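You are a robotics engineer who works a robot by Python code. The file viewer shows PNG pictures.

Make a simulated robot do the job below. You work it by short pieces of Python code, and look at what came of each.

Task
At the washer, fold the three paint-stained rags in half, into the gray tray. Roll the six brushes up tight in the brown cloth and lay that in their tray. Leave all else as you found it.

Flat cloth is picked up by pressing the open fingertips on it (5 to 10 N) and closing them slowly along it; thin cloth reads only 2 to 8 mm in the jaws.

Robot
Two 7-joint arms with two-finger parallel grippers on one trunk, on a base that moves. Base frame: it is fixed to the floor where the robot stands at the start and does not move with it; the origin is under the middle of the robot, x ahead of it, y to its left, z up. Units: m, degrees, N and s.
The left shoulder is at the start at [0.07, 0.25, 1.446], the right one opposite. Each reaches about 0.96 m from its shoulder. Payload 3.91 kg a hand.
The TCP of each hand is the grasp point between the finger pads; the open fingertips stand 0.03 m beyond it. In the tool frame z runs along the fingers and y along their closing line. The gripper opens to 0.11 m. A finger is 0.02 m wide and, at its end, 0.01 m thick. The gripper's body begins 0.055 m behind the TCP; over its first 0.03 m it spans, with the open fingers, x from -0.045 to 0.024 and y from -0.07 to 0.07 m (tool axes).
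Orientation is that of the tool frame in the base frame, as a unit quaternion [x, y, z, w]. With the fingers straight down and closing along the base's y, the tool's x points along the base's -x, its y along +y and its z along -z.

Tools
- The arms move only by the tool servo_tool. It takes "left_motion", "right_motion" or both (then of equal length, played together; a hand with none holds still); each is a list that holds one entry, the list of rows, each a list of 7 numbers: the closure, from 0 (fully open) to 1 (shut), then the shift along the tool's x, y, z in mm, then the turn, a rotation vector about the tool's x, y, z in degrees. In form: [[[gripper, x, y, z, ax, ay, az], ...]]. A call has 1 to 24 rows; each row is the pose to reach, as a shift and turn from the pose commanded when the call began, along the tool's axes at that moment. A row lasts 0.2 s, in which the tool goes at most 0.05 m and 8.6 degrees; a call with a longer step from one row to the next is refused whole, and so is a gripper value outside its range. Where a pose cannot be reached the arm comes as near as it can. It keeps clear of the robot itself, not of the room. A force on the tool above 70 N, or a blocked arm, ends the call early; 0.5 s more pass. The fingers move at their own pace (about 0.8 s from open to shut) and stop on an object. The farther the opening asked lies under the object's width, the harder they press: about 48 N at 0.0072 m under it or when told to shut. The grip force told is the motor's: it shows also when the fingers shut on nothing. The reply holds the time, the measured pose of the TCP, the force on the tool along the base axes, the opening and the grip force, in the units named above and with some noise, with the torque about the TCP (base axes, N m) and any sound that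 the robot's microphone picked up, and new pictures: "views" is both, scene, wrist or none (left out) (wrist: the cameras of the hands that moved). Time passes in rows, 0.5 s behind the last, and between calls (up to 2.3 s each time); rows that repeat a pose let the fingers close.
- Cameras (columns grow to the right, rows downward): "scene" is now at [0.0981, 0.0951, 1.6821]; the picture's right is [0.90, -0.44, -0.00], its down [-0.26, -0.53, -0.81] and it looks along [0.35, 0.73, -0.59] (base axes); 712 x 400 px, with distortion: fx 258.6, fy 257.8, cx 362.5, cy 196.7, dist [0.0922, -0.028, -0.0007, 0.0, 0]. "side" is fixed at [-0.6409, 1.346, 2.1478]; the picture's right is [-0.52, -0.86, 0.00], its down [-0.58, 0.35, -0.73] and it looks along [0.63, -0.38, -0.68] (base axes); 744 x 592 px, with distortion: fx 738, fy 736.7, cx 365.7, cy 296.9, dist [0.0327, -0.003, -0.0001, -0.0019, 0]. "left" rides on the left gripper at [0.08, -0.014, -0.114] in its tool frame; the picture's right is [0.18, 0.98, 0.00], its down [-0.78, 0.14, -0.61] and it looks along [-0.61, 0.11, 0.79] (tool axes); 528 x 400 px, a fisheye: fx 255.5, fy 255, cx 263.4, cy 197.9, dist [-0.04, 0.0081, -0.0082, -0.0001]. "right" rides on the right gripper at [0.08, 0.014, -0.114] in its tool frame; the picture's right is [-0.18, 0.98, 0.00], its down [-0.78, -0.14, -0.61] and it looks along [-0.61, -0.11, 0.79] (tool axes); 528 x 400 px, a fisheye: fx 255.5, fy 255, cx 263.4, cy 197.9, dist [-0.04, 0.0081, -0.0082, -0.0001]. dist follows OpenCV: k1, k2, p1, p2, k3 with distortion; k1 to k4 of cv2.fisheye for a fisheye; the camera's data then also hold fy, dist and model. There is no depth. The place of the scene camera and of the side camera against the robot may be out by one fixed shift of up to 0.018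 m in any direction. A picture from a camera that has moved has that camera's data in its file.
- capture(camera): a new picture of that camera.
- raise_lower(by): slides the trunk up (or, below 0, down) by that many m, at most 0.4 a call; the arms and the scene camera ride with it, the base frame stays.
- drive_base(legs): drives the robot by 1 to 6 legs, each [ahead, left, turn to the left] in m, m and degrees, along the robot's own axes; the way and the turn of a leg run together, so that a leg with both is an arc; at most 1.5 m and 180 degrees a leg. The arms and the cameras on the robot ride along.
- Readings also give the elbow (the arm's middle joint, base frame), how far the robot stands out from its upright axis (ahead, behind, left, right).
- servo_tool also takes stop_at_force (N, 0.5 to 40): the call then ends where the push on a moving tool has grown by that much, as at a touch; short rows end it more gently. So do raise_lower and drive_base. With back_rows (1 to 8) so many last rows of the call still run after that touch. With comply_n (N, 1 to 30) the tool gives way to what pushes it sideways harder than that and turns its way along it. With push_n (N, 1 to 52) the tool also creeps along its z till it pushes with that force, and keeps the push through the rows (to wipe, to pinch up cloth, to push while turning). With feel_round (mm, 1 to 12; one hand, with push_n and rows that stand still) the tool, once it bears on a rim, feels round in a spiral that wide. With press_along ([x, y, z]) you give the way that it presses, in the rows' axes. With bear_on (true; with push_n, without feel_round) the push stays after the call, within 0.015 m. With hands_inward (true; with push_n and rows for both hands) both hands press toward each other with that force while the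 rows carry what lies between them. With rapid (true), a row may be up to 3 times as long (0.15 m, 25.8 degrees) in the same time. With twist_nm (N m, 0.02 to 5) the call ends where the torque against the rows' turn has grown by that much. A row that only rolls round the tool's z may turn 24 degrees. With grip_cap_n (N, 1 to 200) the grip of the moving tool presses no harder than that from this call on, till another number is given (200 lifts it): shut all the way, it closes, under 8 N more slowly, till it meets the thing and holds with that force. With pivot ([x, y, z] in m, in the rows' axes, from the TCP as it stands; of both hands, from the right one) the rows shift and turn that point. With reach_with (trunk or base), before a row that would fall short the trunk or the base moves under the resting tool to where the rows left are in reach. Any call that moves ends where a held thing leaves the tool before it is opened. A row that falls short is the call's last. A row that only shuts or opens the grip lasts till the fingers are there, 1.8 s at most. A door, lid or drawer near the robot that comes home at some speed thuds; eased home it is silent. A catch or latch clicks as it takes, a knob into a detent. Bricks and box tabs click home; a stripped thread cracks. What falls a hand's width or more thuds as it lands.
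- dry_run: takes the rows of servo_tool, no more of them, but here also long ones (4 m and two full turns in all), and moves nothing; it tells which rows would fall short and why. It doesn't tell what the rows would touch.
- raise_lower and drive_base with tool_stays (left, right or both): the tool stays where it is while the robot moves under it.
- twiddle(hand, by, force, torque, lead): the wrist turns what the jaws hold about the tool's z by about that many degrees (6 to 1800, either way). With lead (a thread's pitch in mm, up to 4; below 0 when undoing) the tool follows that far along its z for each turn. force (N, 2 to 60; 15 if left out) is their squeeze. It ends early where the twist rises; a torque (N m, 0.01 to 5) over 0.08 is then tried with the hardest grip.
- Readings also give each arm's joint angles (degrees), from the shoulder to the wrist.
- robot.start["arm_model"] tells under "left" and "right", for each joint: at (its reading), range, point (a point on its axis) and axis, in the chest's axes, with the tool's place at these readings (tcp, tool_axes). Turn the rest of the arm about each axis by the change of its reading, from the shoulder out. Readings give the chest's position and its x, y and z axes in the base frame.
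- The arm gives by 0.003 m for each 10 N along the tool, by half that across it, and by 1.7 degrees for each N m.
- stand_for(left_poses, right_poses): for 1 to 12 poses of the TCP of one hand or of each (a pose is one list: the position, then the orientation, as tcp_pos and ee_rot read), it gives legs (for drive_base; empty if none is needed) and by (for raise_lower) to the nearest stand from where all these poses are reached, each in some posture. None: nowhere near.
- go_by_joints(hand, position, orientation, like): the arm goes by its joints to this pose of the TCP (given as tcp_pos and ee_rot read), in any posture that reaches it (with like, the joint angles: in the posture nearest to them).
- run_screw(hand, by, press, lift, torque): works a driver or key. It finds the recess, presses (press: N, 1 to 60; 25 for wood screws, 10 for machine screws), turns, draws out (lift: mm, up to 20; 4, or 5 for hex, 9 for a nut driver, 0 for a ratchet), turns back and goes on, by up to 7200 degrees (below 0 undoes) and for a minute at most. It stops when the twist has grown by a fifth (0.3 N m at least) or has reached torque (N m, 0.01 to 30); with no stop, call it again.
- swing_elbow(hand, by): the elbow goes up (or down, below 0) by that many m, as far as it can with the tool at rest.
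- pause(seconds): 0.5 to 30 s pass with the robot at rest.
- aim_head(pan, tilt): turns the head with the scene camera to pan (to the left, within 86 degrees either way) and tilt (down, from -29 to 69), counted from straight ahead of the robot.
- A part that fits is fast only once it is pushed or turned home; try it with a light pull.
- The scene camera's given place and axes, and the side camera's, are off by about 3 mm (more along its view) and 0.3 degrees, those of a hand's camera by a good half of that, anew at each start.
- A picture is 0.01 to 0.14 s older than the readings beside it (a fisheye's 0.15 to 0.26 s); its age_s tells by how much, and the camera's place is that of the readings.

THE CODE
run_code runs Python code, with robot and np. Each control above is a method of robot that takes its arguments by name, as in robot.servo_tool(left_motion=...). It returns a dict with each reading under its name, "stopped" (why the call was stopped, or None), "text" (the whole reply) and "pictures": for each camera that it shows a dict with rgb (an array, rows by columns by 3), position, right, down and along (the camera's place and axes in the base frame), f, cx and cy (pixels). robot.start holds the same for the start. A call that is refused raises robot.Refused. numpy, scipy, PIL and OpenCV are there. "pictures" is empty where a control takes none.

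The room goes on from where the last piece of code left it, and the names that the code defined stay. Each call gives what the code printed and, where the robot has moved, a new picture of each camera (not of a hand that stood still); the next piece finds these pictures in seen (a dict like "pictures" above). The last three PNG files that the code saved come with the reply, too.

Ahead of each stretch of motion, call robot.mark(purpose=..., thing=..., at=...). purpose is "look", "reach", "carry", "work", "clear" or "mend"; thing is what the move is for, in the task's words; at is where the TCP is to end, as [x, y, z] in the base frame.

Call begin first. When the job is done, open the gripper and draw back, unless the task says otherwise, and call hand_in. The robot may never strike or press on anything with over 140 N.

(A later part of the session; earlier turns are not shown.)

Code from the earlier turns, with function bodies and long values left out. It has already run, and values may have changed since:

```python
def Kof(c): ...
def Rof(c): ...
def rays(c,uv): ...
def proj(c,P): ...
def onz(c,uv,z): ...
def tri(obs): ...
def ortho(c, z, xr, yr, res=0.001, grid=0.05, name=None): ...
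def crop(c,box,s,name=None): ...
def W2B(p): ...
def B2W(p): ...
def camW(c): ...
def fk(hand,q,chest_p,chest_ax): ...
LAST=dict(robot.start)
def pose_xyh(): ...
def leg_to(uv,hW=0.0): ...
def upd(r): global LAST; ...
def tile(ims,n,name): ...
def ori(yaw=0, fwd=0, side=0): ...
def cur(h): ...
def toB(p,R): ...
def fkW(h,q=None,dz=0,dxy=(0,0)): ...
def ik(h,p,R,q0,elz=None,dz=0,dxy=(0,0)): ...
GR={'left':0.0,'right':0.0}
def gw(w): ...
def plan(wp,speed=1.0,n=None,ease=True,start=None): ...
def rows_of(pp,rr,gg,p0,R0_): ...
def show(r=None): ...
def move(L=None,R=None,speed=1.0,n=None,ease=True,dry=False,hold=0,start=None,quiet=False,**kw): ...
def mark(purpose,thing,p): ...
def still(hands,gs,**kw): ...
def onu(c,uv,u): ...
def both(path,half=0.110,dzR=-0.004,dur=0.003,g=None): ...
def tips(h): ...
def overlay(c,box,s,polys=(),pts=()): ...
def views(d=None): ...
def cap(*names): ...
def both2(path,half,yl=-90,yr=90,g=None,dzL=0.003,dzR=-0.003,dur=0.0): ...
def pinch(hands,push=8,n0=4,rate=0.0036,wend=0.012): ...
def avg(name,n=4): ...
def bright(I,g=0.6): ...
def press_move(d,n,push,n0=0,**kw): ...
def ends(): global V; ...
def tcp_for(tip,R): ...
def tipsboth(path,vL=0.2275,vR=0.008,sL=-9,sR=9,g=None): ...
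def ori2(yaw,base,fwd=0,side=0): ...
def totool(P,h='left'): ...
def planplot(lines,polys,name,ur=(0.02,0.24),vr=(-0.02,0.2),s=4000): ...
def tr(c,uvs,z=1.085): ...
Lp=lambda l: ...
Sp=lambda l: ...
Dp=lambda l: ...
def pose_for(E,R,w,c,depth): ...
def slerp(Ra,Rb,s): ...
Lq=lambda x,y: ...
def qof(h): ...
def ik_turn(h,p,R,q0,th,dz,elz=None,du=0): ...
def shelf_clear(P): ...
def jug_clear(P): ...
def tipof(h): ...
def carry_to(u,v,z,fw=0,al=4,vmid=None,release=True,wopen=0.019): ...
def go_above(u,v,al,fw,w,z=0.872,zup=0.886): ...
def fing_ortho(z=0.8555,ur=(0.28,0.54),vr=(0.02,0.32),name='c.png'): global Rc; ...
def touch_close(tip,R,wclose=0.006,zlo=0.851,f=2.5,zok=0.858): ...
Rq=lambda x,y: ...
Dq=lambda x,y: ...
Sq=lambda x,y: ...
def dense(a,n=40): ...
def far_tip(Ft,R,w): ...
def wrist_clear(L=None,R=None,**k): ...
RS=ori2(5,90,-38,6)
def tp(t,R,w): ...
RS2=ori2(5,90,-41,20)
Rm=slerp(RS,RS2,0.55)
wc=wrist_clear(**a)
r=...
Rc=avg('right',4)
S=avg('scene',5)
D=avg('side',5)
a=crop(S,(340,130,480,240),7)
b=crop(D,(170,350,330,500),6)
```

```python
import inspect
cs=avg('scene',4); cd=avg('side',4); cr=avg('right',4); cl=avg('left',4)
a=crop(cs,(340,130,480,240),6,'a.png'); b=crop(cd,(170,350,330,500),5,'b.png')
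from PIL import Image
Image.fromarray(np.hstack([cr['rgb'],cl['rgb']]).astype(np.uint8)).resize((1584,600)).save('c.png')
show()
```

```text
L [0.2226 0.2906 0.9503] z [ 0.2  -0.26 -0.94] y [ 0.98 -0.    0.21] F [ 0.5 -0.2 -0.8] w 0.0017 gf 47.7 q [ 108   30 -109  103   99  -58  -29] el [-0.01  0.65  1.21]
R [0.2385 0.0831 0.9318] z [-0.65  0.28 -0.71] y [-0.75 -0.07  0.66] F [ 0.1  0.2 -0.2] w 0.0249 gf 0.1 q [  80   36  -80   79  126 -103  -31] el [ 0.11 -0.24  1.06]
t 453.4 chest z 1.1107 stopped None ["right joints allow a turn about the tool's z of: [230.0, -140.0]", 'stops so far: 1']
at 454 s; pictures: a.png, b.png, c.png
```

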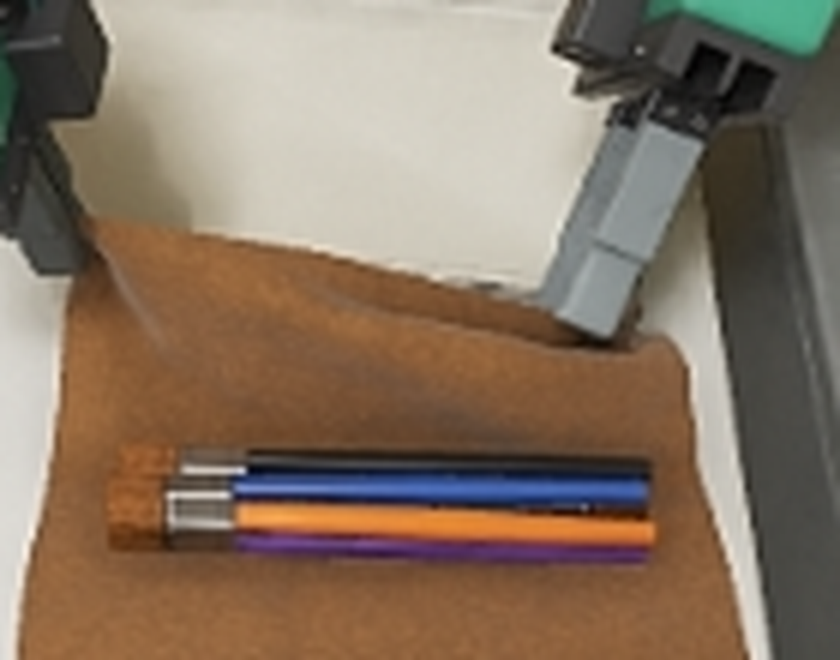

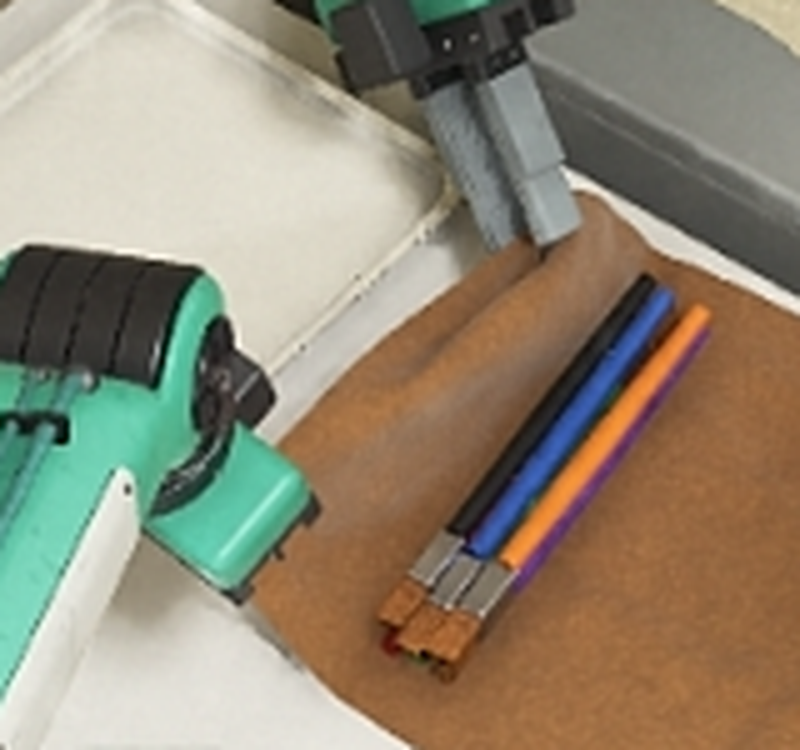

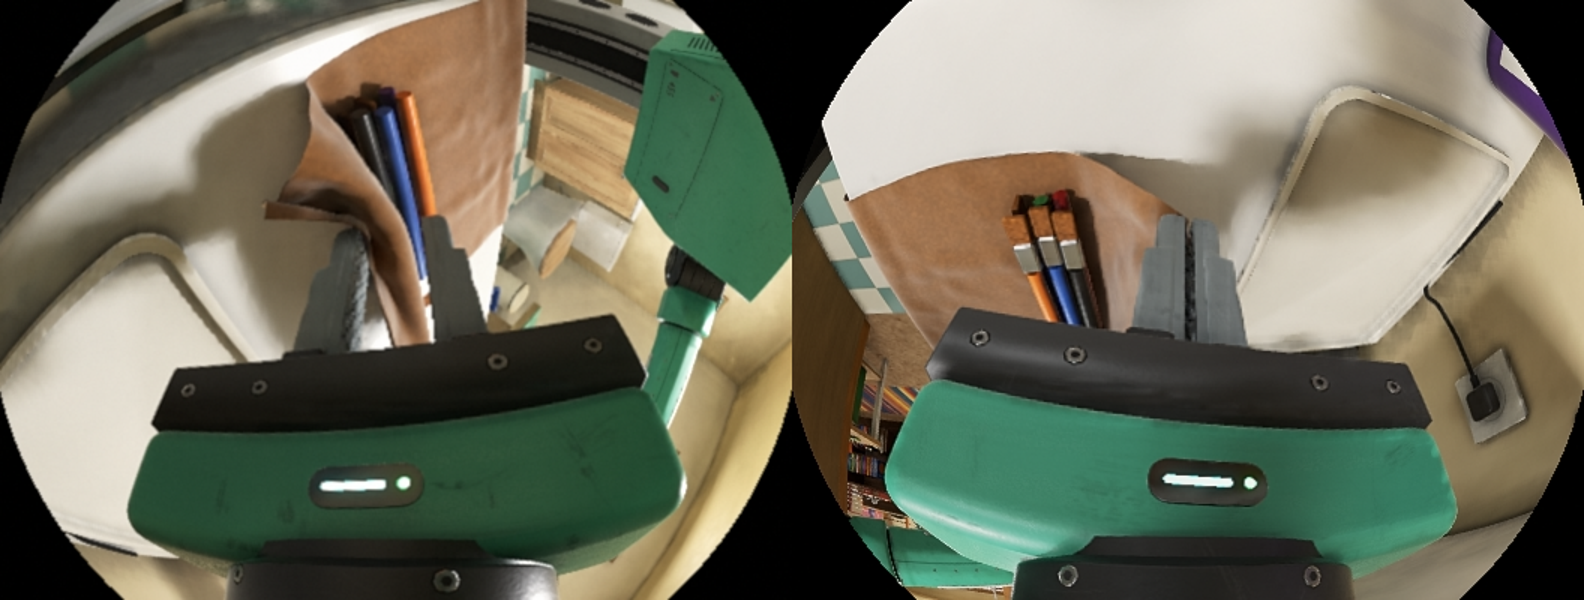

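```python
print(GR)
c=crop(cr,(130,20,330,240),5,'a.png')
print(cr['position'],cr.keys())
```

```text
{'left': 1.0, 'right': 0.7636363636363637}
[ 0.2911 -0.0258  1.0001] dict_keys(['position', 'right', 'down', 'along', 'f', 'cx', 'cy', 'fy', 'dist', 'model', 'age_s', 'rgb'])
at 454 s; pictures: a.png
```

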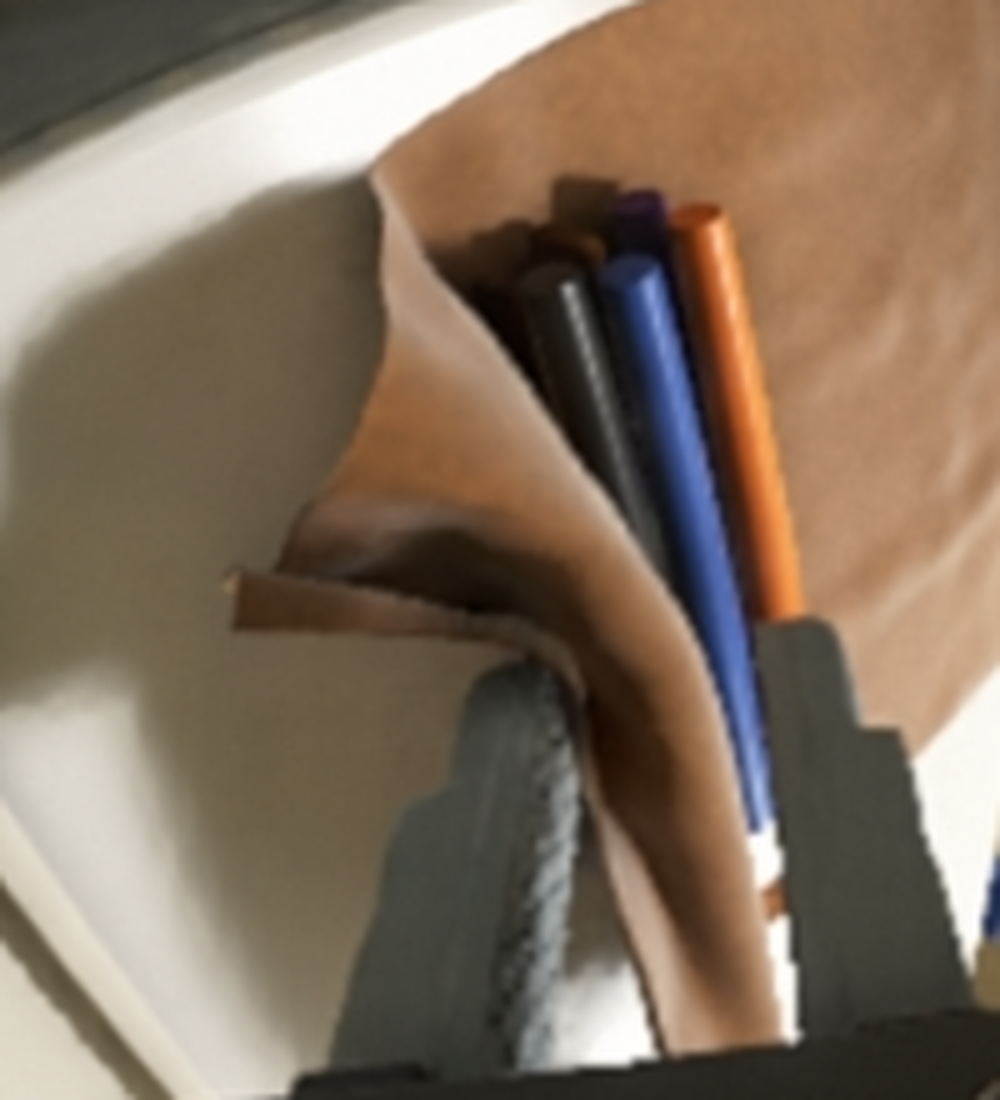

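```python
cs=avg('scene',10); cd=avg('side',10)
p,R=cur('right'); w=LAST['right_opening'] if 'right_opening' in LAST else 0.0249
def padpoly(p,R,w,sgn,z0=0.0,z1=0.03):
    return [p+R.apply([x,sgn*w/2,z]) for x,z in ((-0.01,z1),(0.01,z1),(0.01,z0),(-0.01,z0))]
polys=[padpoly(p,R,w,-1),padpoly(p,R,w,1)]
I1=crop(cd,(255,378,300,412),20); I2=overlay(cd,(255,378,300,412),20,polys)
I3=crop(cs,(420,162,465,196),20); I4=overlay(cs,(420,162,465,196),20,polys)
tile([I1,I2,I3,I4],2,'a.png')
print([k for k in LAST.keys()])
```

```text
['stopped', 'text', 'time_s', 'left_tcp_pos', 'left_ee_rot', 'left_wrist_force', 'left_wrist_torque', 'left_grip_width', 'left_grip_force', 'left_joint angles', 'left_elbow', 'right_tcp_pos', 'right_ee_rot', 'right_wrist_force', 'right_wrist_torque', 'right_grip_width', 'right_grip_force', 'right_joint angles', 'right_elbow', 'trunk travel left (down, up)', 'robot x, y, heading', 'stands out', 'chest position', 'chest axes', 'head pan, tilt', 'pictures', 'arm_model', "left joints allow a turn about the tool's z of", "right joints allow a turn about the tool's z of", 'left_mean force', 'right_mean force', 'stopped in row 3 (left hand)', 'stopped in row 5 (right hand)', 'stopped in row 3 (right hand)', 'stopped in row 6 (right hand)', 'the right wrist leant on something, up to 19 N', 'stops so far', 'stopped in row 4 (right hand)']
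at 454 s; pictures: a.png
```

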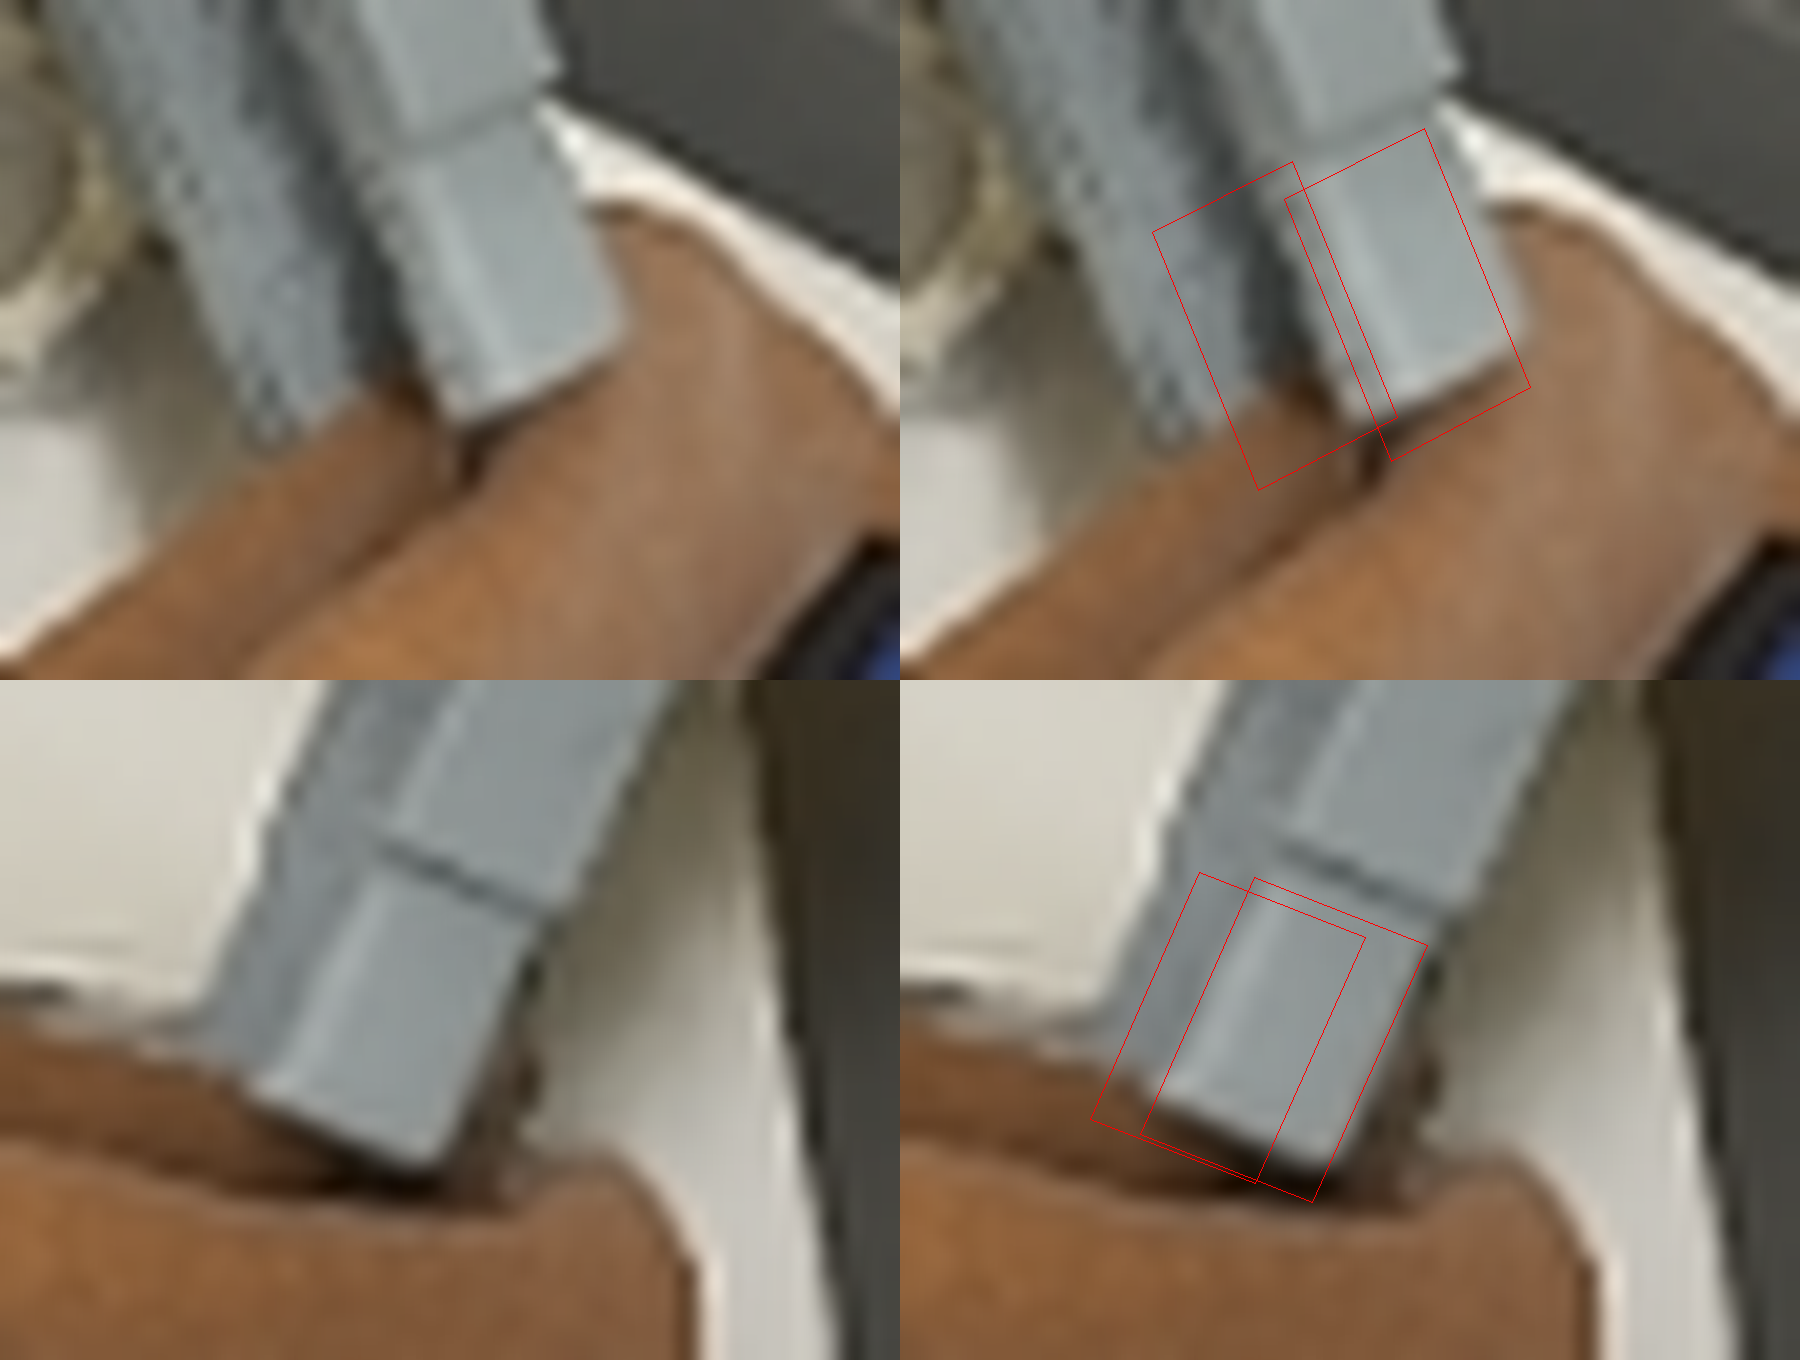

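```python
RS2=ori2(5,90,-41,20)
W1=[far_tip((0.2300,0.092,0.9050),RS2,0.014), far_tip((0.2315,0.092,0.9075),RS2,0.0)]
print(wrist_clear(R=W1))
mark('reach','brown cloth',W1[-1][0])
r=move(R=W1,n=5,hold=3,ease=False)
cs=avg('scene',4); cd=avg('side',4); cr=avg('right',3)
tile([crop(cs,(340,130,480,240),5),crop(cd,(190,360,330,470),5),crop(cr,(130,20,363,203),3)],3,'a.png')
```

```text
{'right': array([0.086, 0.088])}
L [0.2226 0.2906 0.9503] z [ 0.2  -0.26 -0.94] y [ 0.98 -0.    0.21] F [ 0.2 -0.2 -0.7] w 0.0017 gf 47.5 q [ 108   30 -109  103   99  -58  -28] el [-0.01  0.65  1.21]
R [0.2505 0.0837 0.9292] z [-0.65  0.29 -0.71] y [-0.75 -0.07  0.66] F [ 0.   0.1 -0.5] w 0.0014 gf 47.8 q [  81   35  -81   76  126 -103  -33] el [ 0.11 -0.23  1.06]
t 455.2 chest z 1.1115 stopped None ["right joints allow a turn about the tool's z of: [230.0, -140.0]", 'stops so far: 1']
at 455 s; pictures: scene, right, side
```

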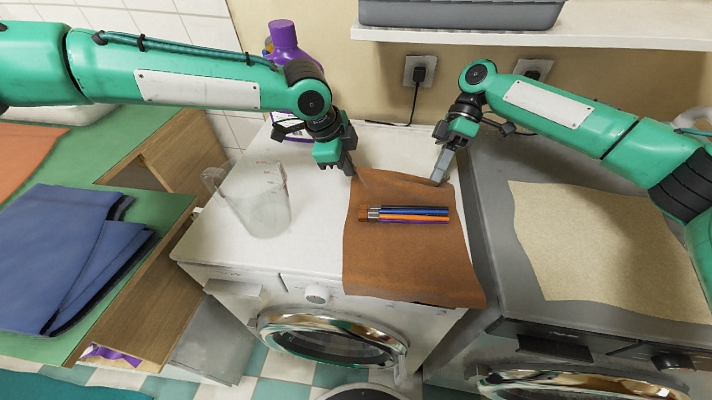

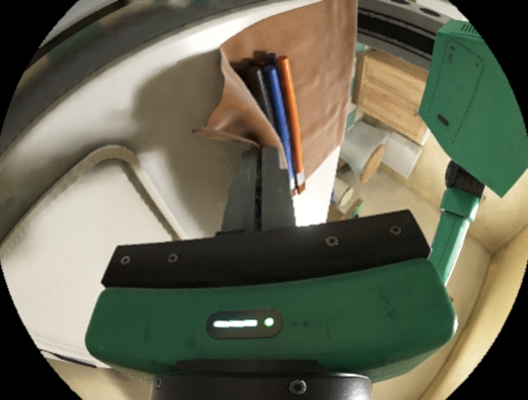

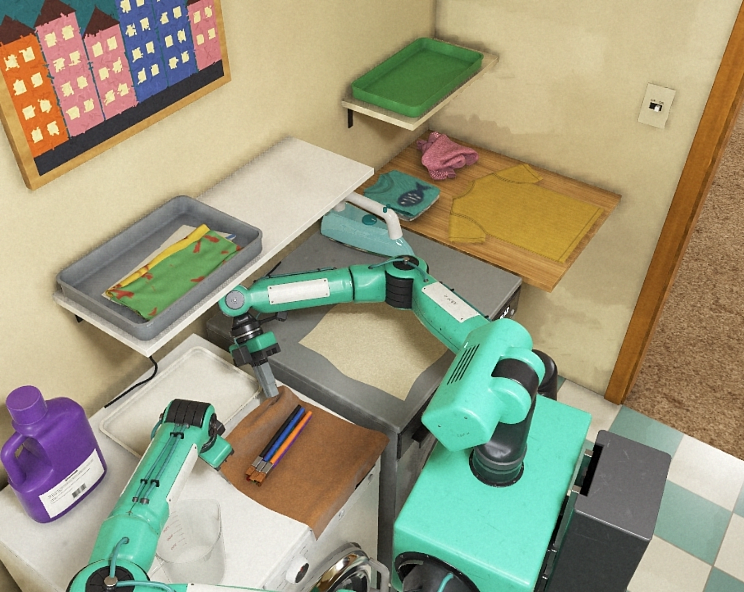

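View a.png

```text
The path a.png is not an absolute path, it should start with `/`. Maybe you meant /a.png?
```

```python
tile([crop(cs,(340,130,480,240),5),crop(cd,(190,360,330,470),5),crop(cr,(130,20,363,203),3)],3,'a.png')
import os; print(os.getcwd())
```

```text
/workdir/runs/start0
at 455 s; pictures: none, as the robot has not moved
```

```python
T=tile([crop(cs,(340,130,480,240),5),crop(cd,(190,360,330,470),5),crop(cr,(130,20,363,203),3)],3,'p1.png')
```

```text
at 455 s; pictures: none, as the robot has not moved
```

```python
tile([crop(cs,(340,130,480,240),5),crop(cd,(190,360,330,470),5),crop(cr,(130,20,363,203),3)],2,'a.png')
```

```text
at 455 s; pictures: a.png
```

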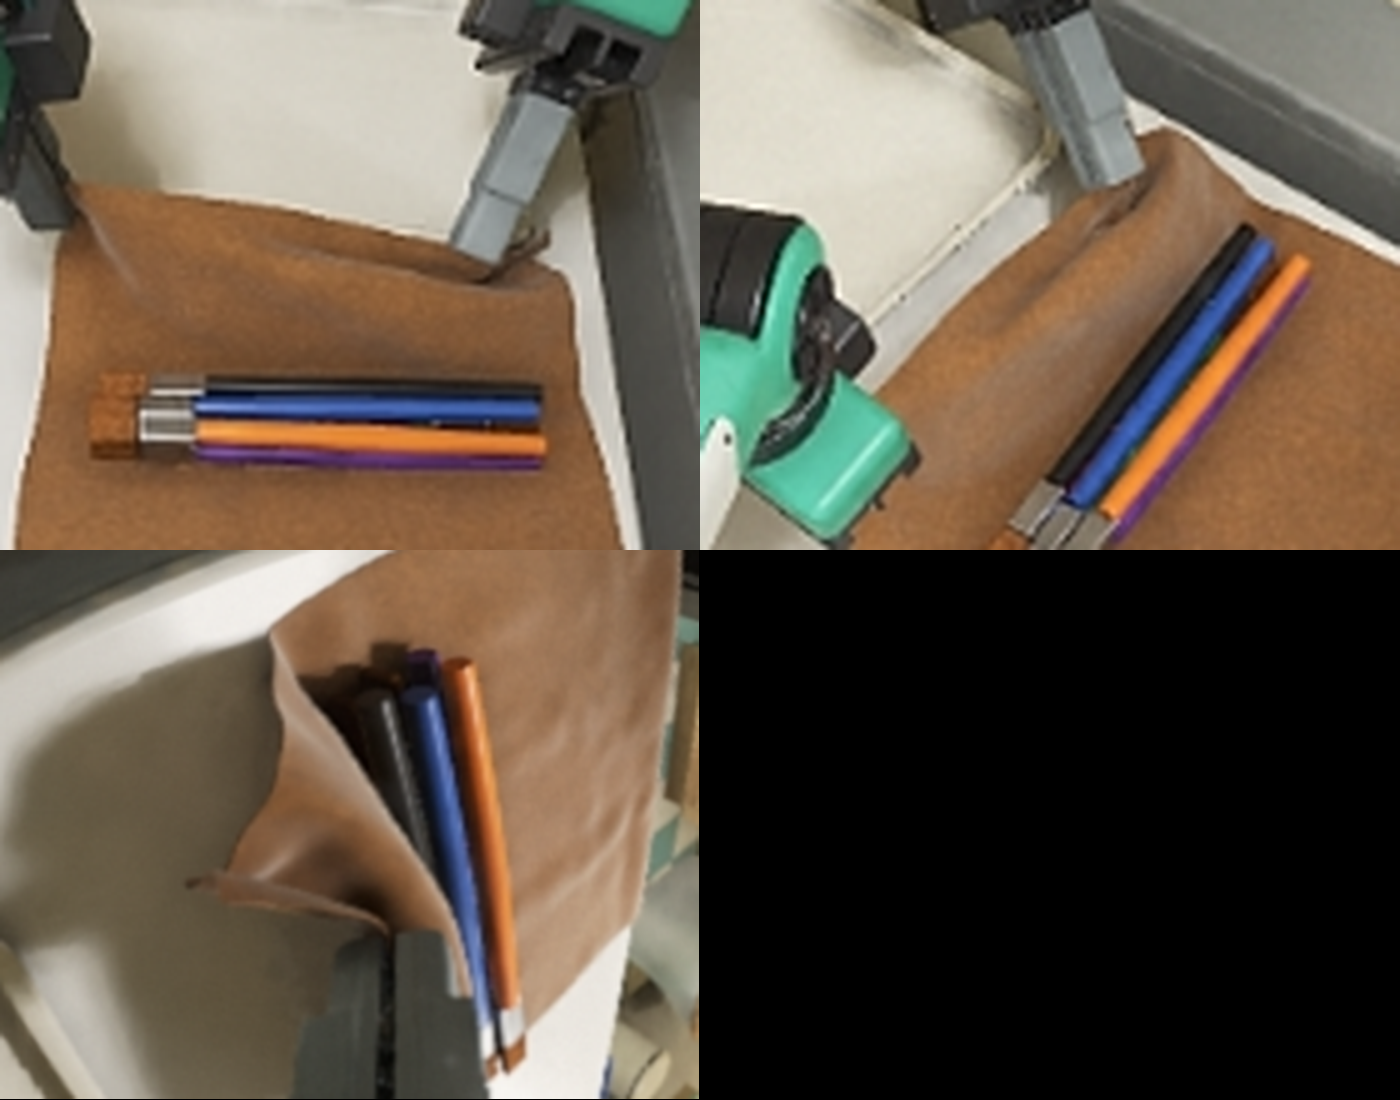

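```python
circ=lambda c,r,z:[np.array([c[0]+r*np.cos(t),c[1]+r*np.sin(t),z]) for t in np.linspace(0,2*np.pi,24,endpoint=False)]
p,R=cur('left')
cam=p+R.apply([0.08,-0.014,-0.114])
I1=overlay(cs,(190,100,380,250),5,[circ((0.115,0.45),0.06,1.0),circ((0.115,0.45),0.055,0.855)],[cam]); I2=overlay(cd,(130,410,280,592),5,[circ((0.115,0.45),0.06,1.0),circ((0.115,0.45),0.055,0.855)],[cam])
tile([I1,I2],2,'a.png'); print(cam)
```

```text
[0.1906 0.3979 1.0344]
at 455 s; pictures: a.png
```

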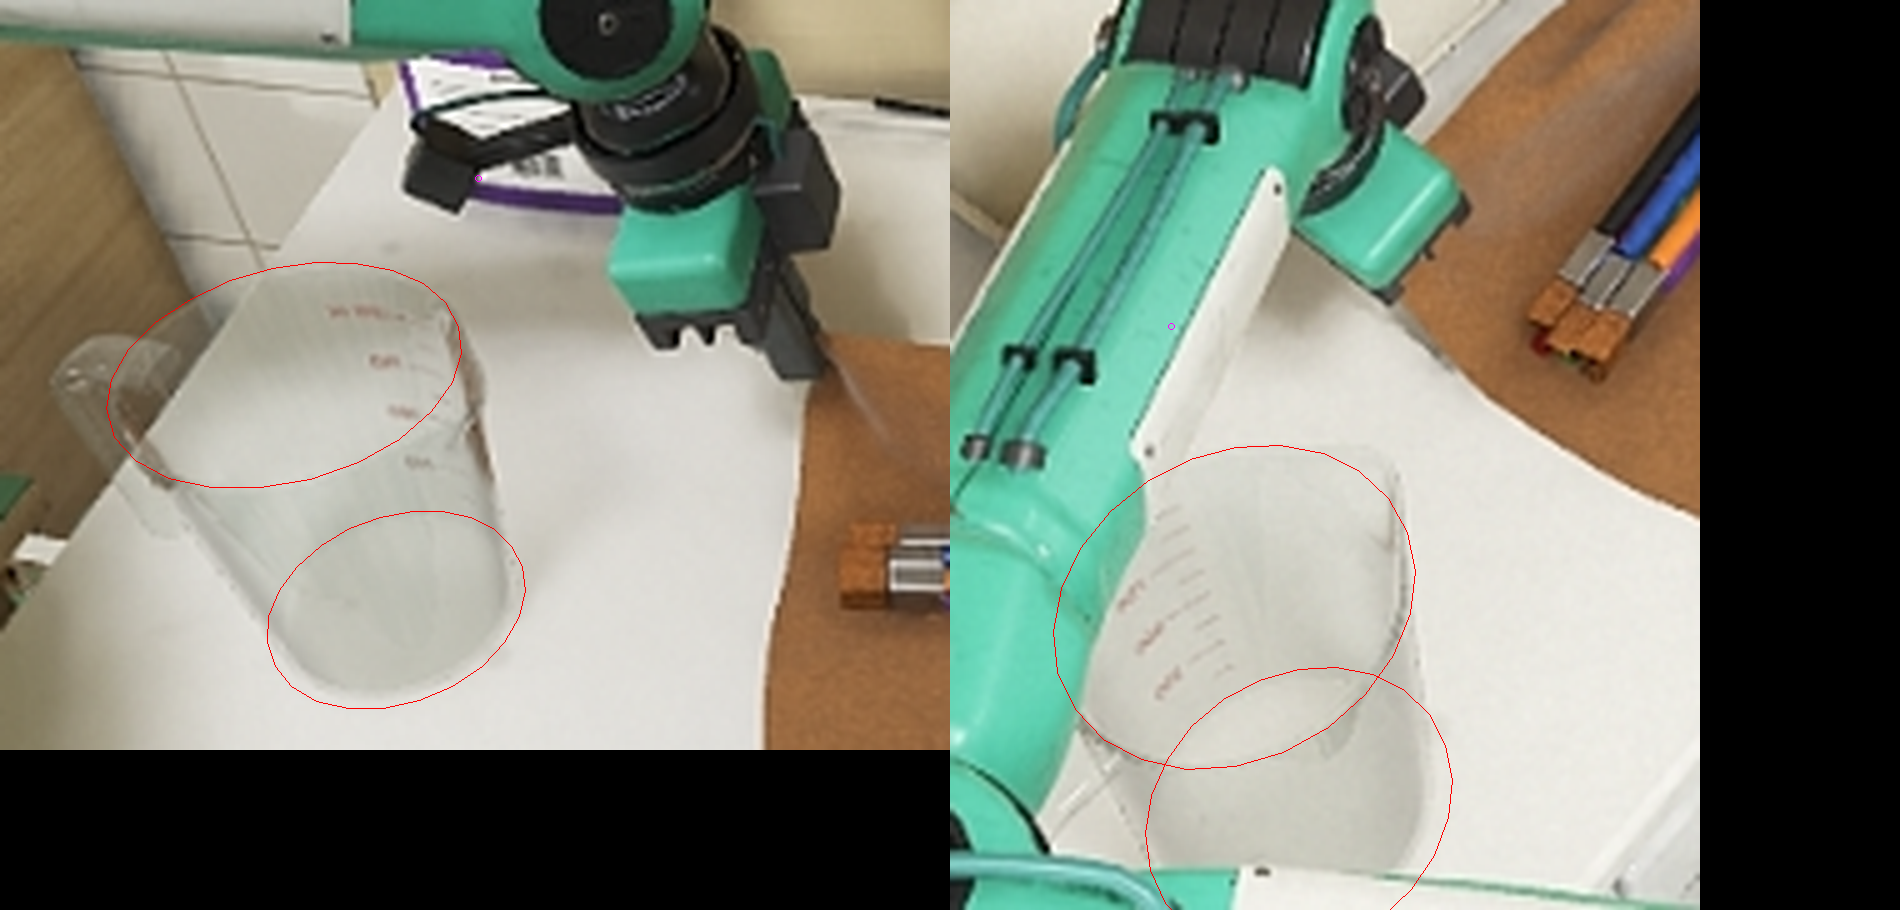

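```python
CAMP=np.array([[x,y,z] for (x,z) in ((0.098,-0.103),(0.115,-0.125),(0.08,-0.114),(0.095,-0.145)) for y in (-0.032,0.004)]+[[x,y,z] for x in (-0.045,0.03) for y in (-0.07,0.07) for z in (-0.055,-0.1)])
def jugd(P):
    P=np.atleast_2d(P)
    d1=np.hypot(np.maximum(np.hypot(P[:,0]-0.115,P[:,1]-0.45)-0.062,0),np.maximum(P[:,2]-1.003,0))
    d2=np.hypot(np.maximum(np.hypot(P[:,0]-0.135,P[:,1]-0.39)-0.018,0),np.maximum(P[:,2]-1.003,0))
    return np.minimum(d1,d2).min()
def cam_jug(L):
    pp,rr,gg,p0,R0_=plan({'left':L},0.5,None,False,None)['left']
    return np.array([jugd(p+R.apply(CAMP)) for p,R in zip(pp,rr)]).round(3)
def ft(u,v,z,R,w=None): return tp((u,v,z),R,w)
Rc=[ft(0.229,0.092,0.932,ori2(5,90,-45,20)),
    ft(0.198,0.089,0.946,ori2(5,90,-47,19)),
    ft(0.163,0.086,0.941,ori2(5,90,-38,17)),
    ft(0.137,0.084,0.920,ori2(5,90,-8,14)),
    ft(0.127,0.083,0.885,ori2(5,90,28,12))]
Lc=[ft(0.212,0.281,0.933,ori2(1,-90,10,-13)),
    ft(0.180,0.278,0.942,ori2(3,-90,10,-9)),
    ft(0.148,0.275,0.938,ori2(5,-90,14,-4)),
    ft(0.123,0.273,0.917,ori2(5,-90,22,0)),
    ft(0.116,0.272,0.890,ori2(5,-90,30,2))]
print(wrist_clear(R=Rc)); print(cam_jug(Lc))
r=move(L=Lc,R=Rc,dry=True,speed=0.6)
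q=LAST['right_joint angles']
for w in Rc:
    q,e,el=ik('right',w[0],w[1],q,1.06); P,_=fkW('right',q); print(q,e,el,shelf_clear(P))
q=LAST['left_joint angles']
for w in Lc:
    q,e,el=ik('left',w[0],w[1],q,1.21); P,_=fkW('left',q); print(q,e,el,jug_clear(P))
```

```text
{'right': array([0.078, 0.072, 0.067, 0.064, 0.06 , 0.056, 0.054, 0.056, 0.06 , 0.066, 0.073, 0.08 , 0.088, 0.097, 0.105, 0.114, 0.123, 0.132, 0.141, 0.15 , 0.16 ,
       0.169, 0.179, 0.189, 0.198, 0.208, 0.218, 0.227, 0.237, 0.247, 0.256, 0.266, 0.275, 0.285, 0.294, 0.303, 0.312])}
[0.031 0.044 0.049 0.052 0.054 0.053 0.051 0.051 0.054]
20 rows: every row is in reach
[  81.   33.  -79.   73.  128. -108.  -30.] 0.0 [ 0.115 -0.228  1.06 ] 0.073
[  81.   35.  -78.   80.  131. -107.  -25.] 0.0 [ 0.108 -0.244  1.06 ] 0.059
[  80.   40.  -76.   93.  124. -102.  -22.] 0.0 [ 0.093 -0.273  1.06 ] 0.057
[ 79.  47. -73. 117.  99. -90. -17.] 0.0 [ 0.066 -0.315  1.06 ] 0.163
[ 79.  52. -85. 140.  54. -81.  -1.] 0.0 [ 0.044 -0.341  1.06 ] 0.293
[ 107.   30. -106.  105.   99.  -63.  -25.] 0.0 [-0.006  0.647  1.21 ] 0.154
[ 107.   30. -103.  110.   95.  -69.  -16.] 0.0 [-0.006  0.647  1.21 ] 0.166
[ 106.   29. -102.  117.   87.  -75.   -4.] 0.0 [-0.     0.639  1.21 ] 0.16
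[ 106.   26. -105.  125.   75.  -78.    8.] 0.0 [0.009 0.624 1.21 ] 0.148
[ 106.   22. -111.  129.   63.  -79.   20.] 0.0 [0.022 0.602 1.21 ] 0.131
at 455 s; pictures: scene, side
```

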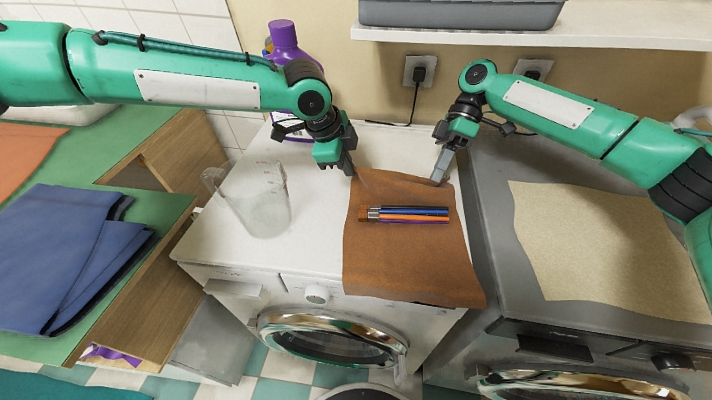

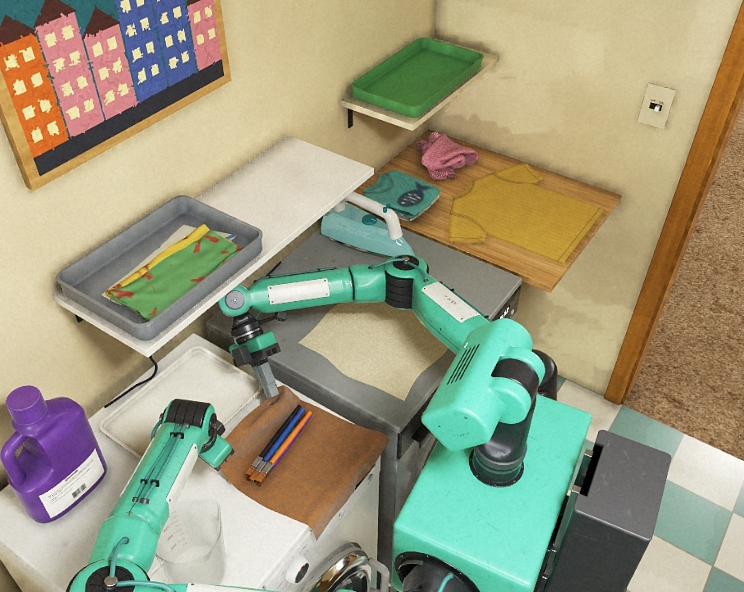

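```python
Rc=[ft(0.229,0.092,0.931,ori2(5,90,-46,20)),
    ft(0.198,0.089,0.943,ori2(5,90,-51,21)),
    ft(0.163,0.086,0.939,ori2(5,90,-45,20)),
    ft(0.143,0.085,0.927,ori2(5,90,-18,16))]
Lc=[ft(0.212,0.281,0.933,ori2(1,-90,10,-13)),
    ft(0.180,0.278,0.942,ori2(3,-90,10,-9)),
    ft(0.150,0.275,0.938,ori2(5,-90,14,-4)),
    ft(0.130,0.273,0.925,ori2(5,-90,20,-1))]
wc=wrist_clear(R=Rc)['right']; print(wc)
r=move(L=Lc,R=Rc,dry=True,speed=0.5)
if wc.min()>=0.06 and 'every row' in r['text']:
    mark('work','brown cloth',Rc[-1][0])
    r=move(L=Lc,R=Rc,speed=0.5)
def look(n=3,sb=(330,140,480,250),db=(190,370,350,500),rb=(130,0,400,220),lb=(130,0,400,220)):
    global cs,cd,cr,cl
    cs=avg('scene',n); cd=avg('side',n); cr=avg('right',2); cl=avg('left',2)
    f=lambda c,b:crop(c,b,min(800/(b[2]-b[0]),640/(b[3]-b[1])))
    tile([f(cs,sb),f(cd,db),f(cl,lb),f(cr,rb)],2,'a.png')
look()
```

```text
[0.081 0.077 0.077 0.078 0.077 0.072 0.07  0.068 0.068 0.07  0.074 0.078 0.084 0.09  0.096 0.102 0.109 0.116 0.122]
14 rows: every row is in reach
L [0.1201 0.2729 0.9534] z [ 0.34  0.01 -0.94] y [0.94 0.08 0.34] F [ 0.6  0.3 -0.8] w 0.0017 gf 48.2 q [ 118   23 -115  123   84  -66    7] el [-0.01  0.6   1.28]
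R [0.1519 0.0776 0.9538] z [-0.31  0.25 -0.92] y [-0.95 -0.08  0.3 ] F [ 0.2 -0.2  0. ] w 0.0014 gf 48.0 q [ 84  47 -80 110 110 -89 -20] el [ 0.07 -0.31  1.09]
t 458.4 chest z 1.1114 stopped None ["left joints allow a turn about the tool's z of: [180.0, -170.0]", "right joints allow a turn about the tool's z of: [200.0, -150.0]", 'stops so far: 1']
at 458 s; pictures: scene, right, left, side, a.png
```

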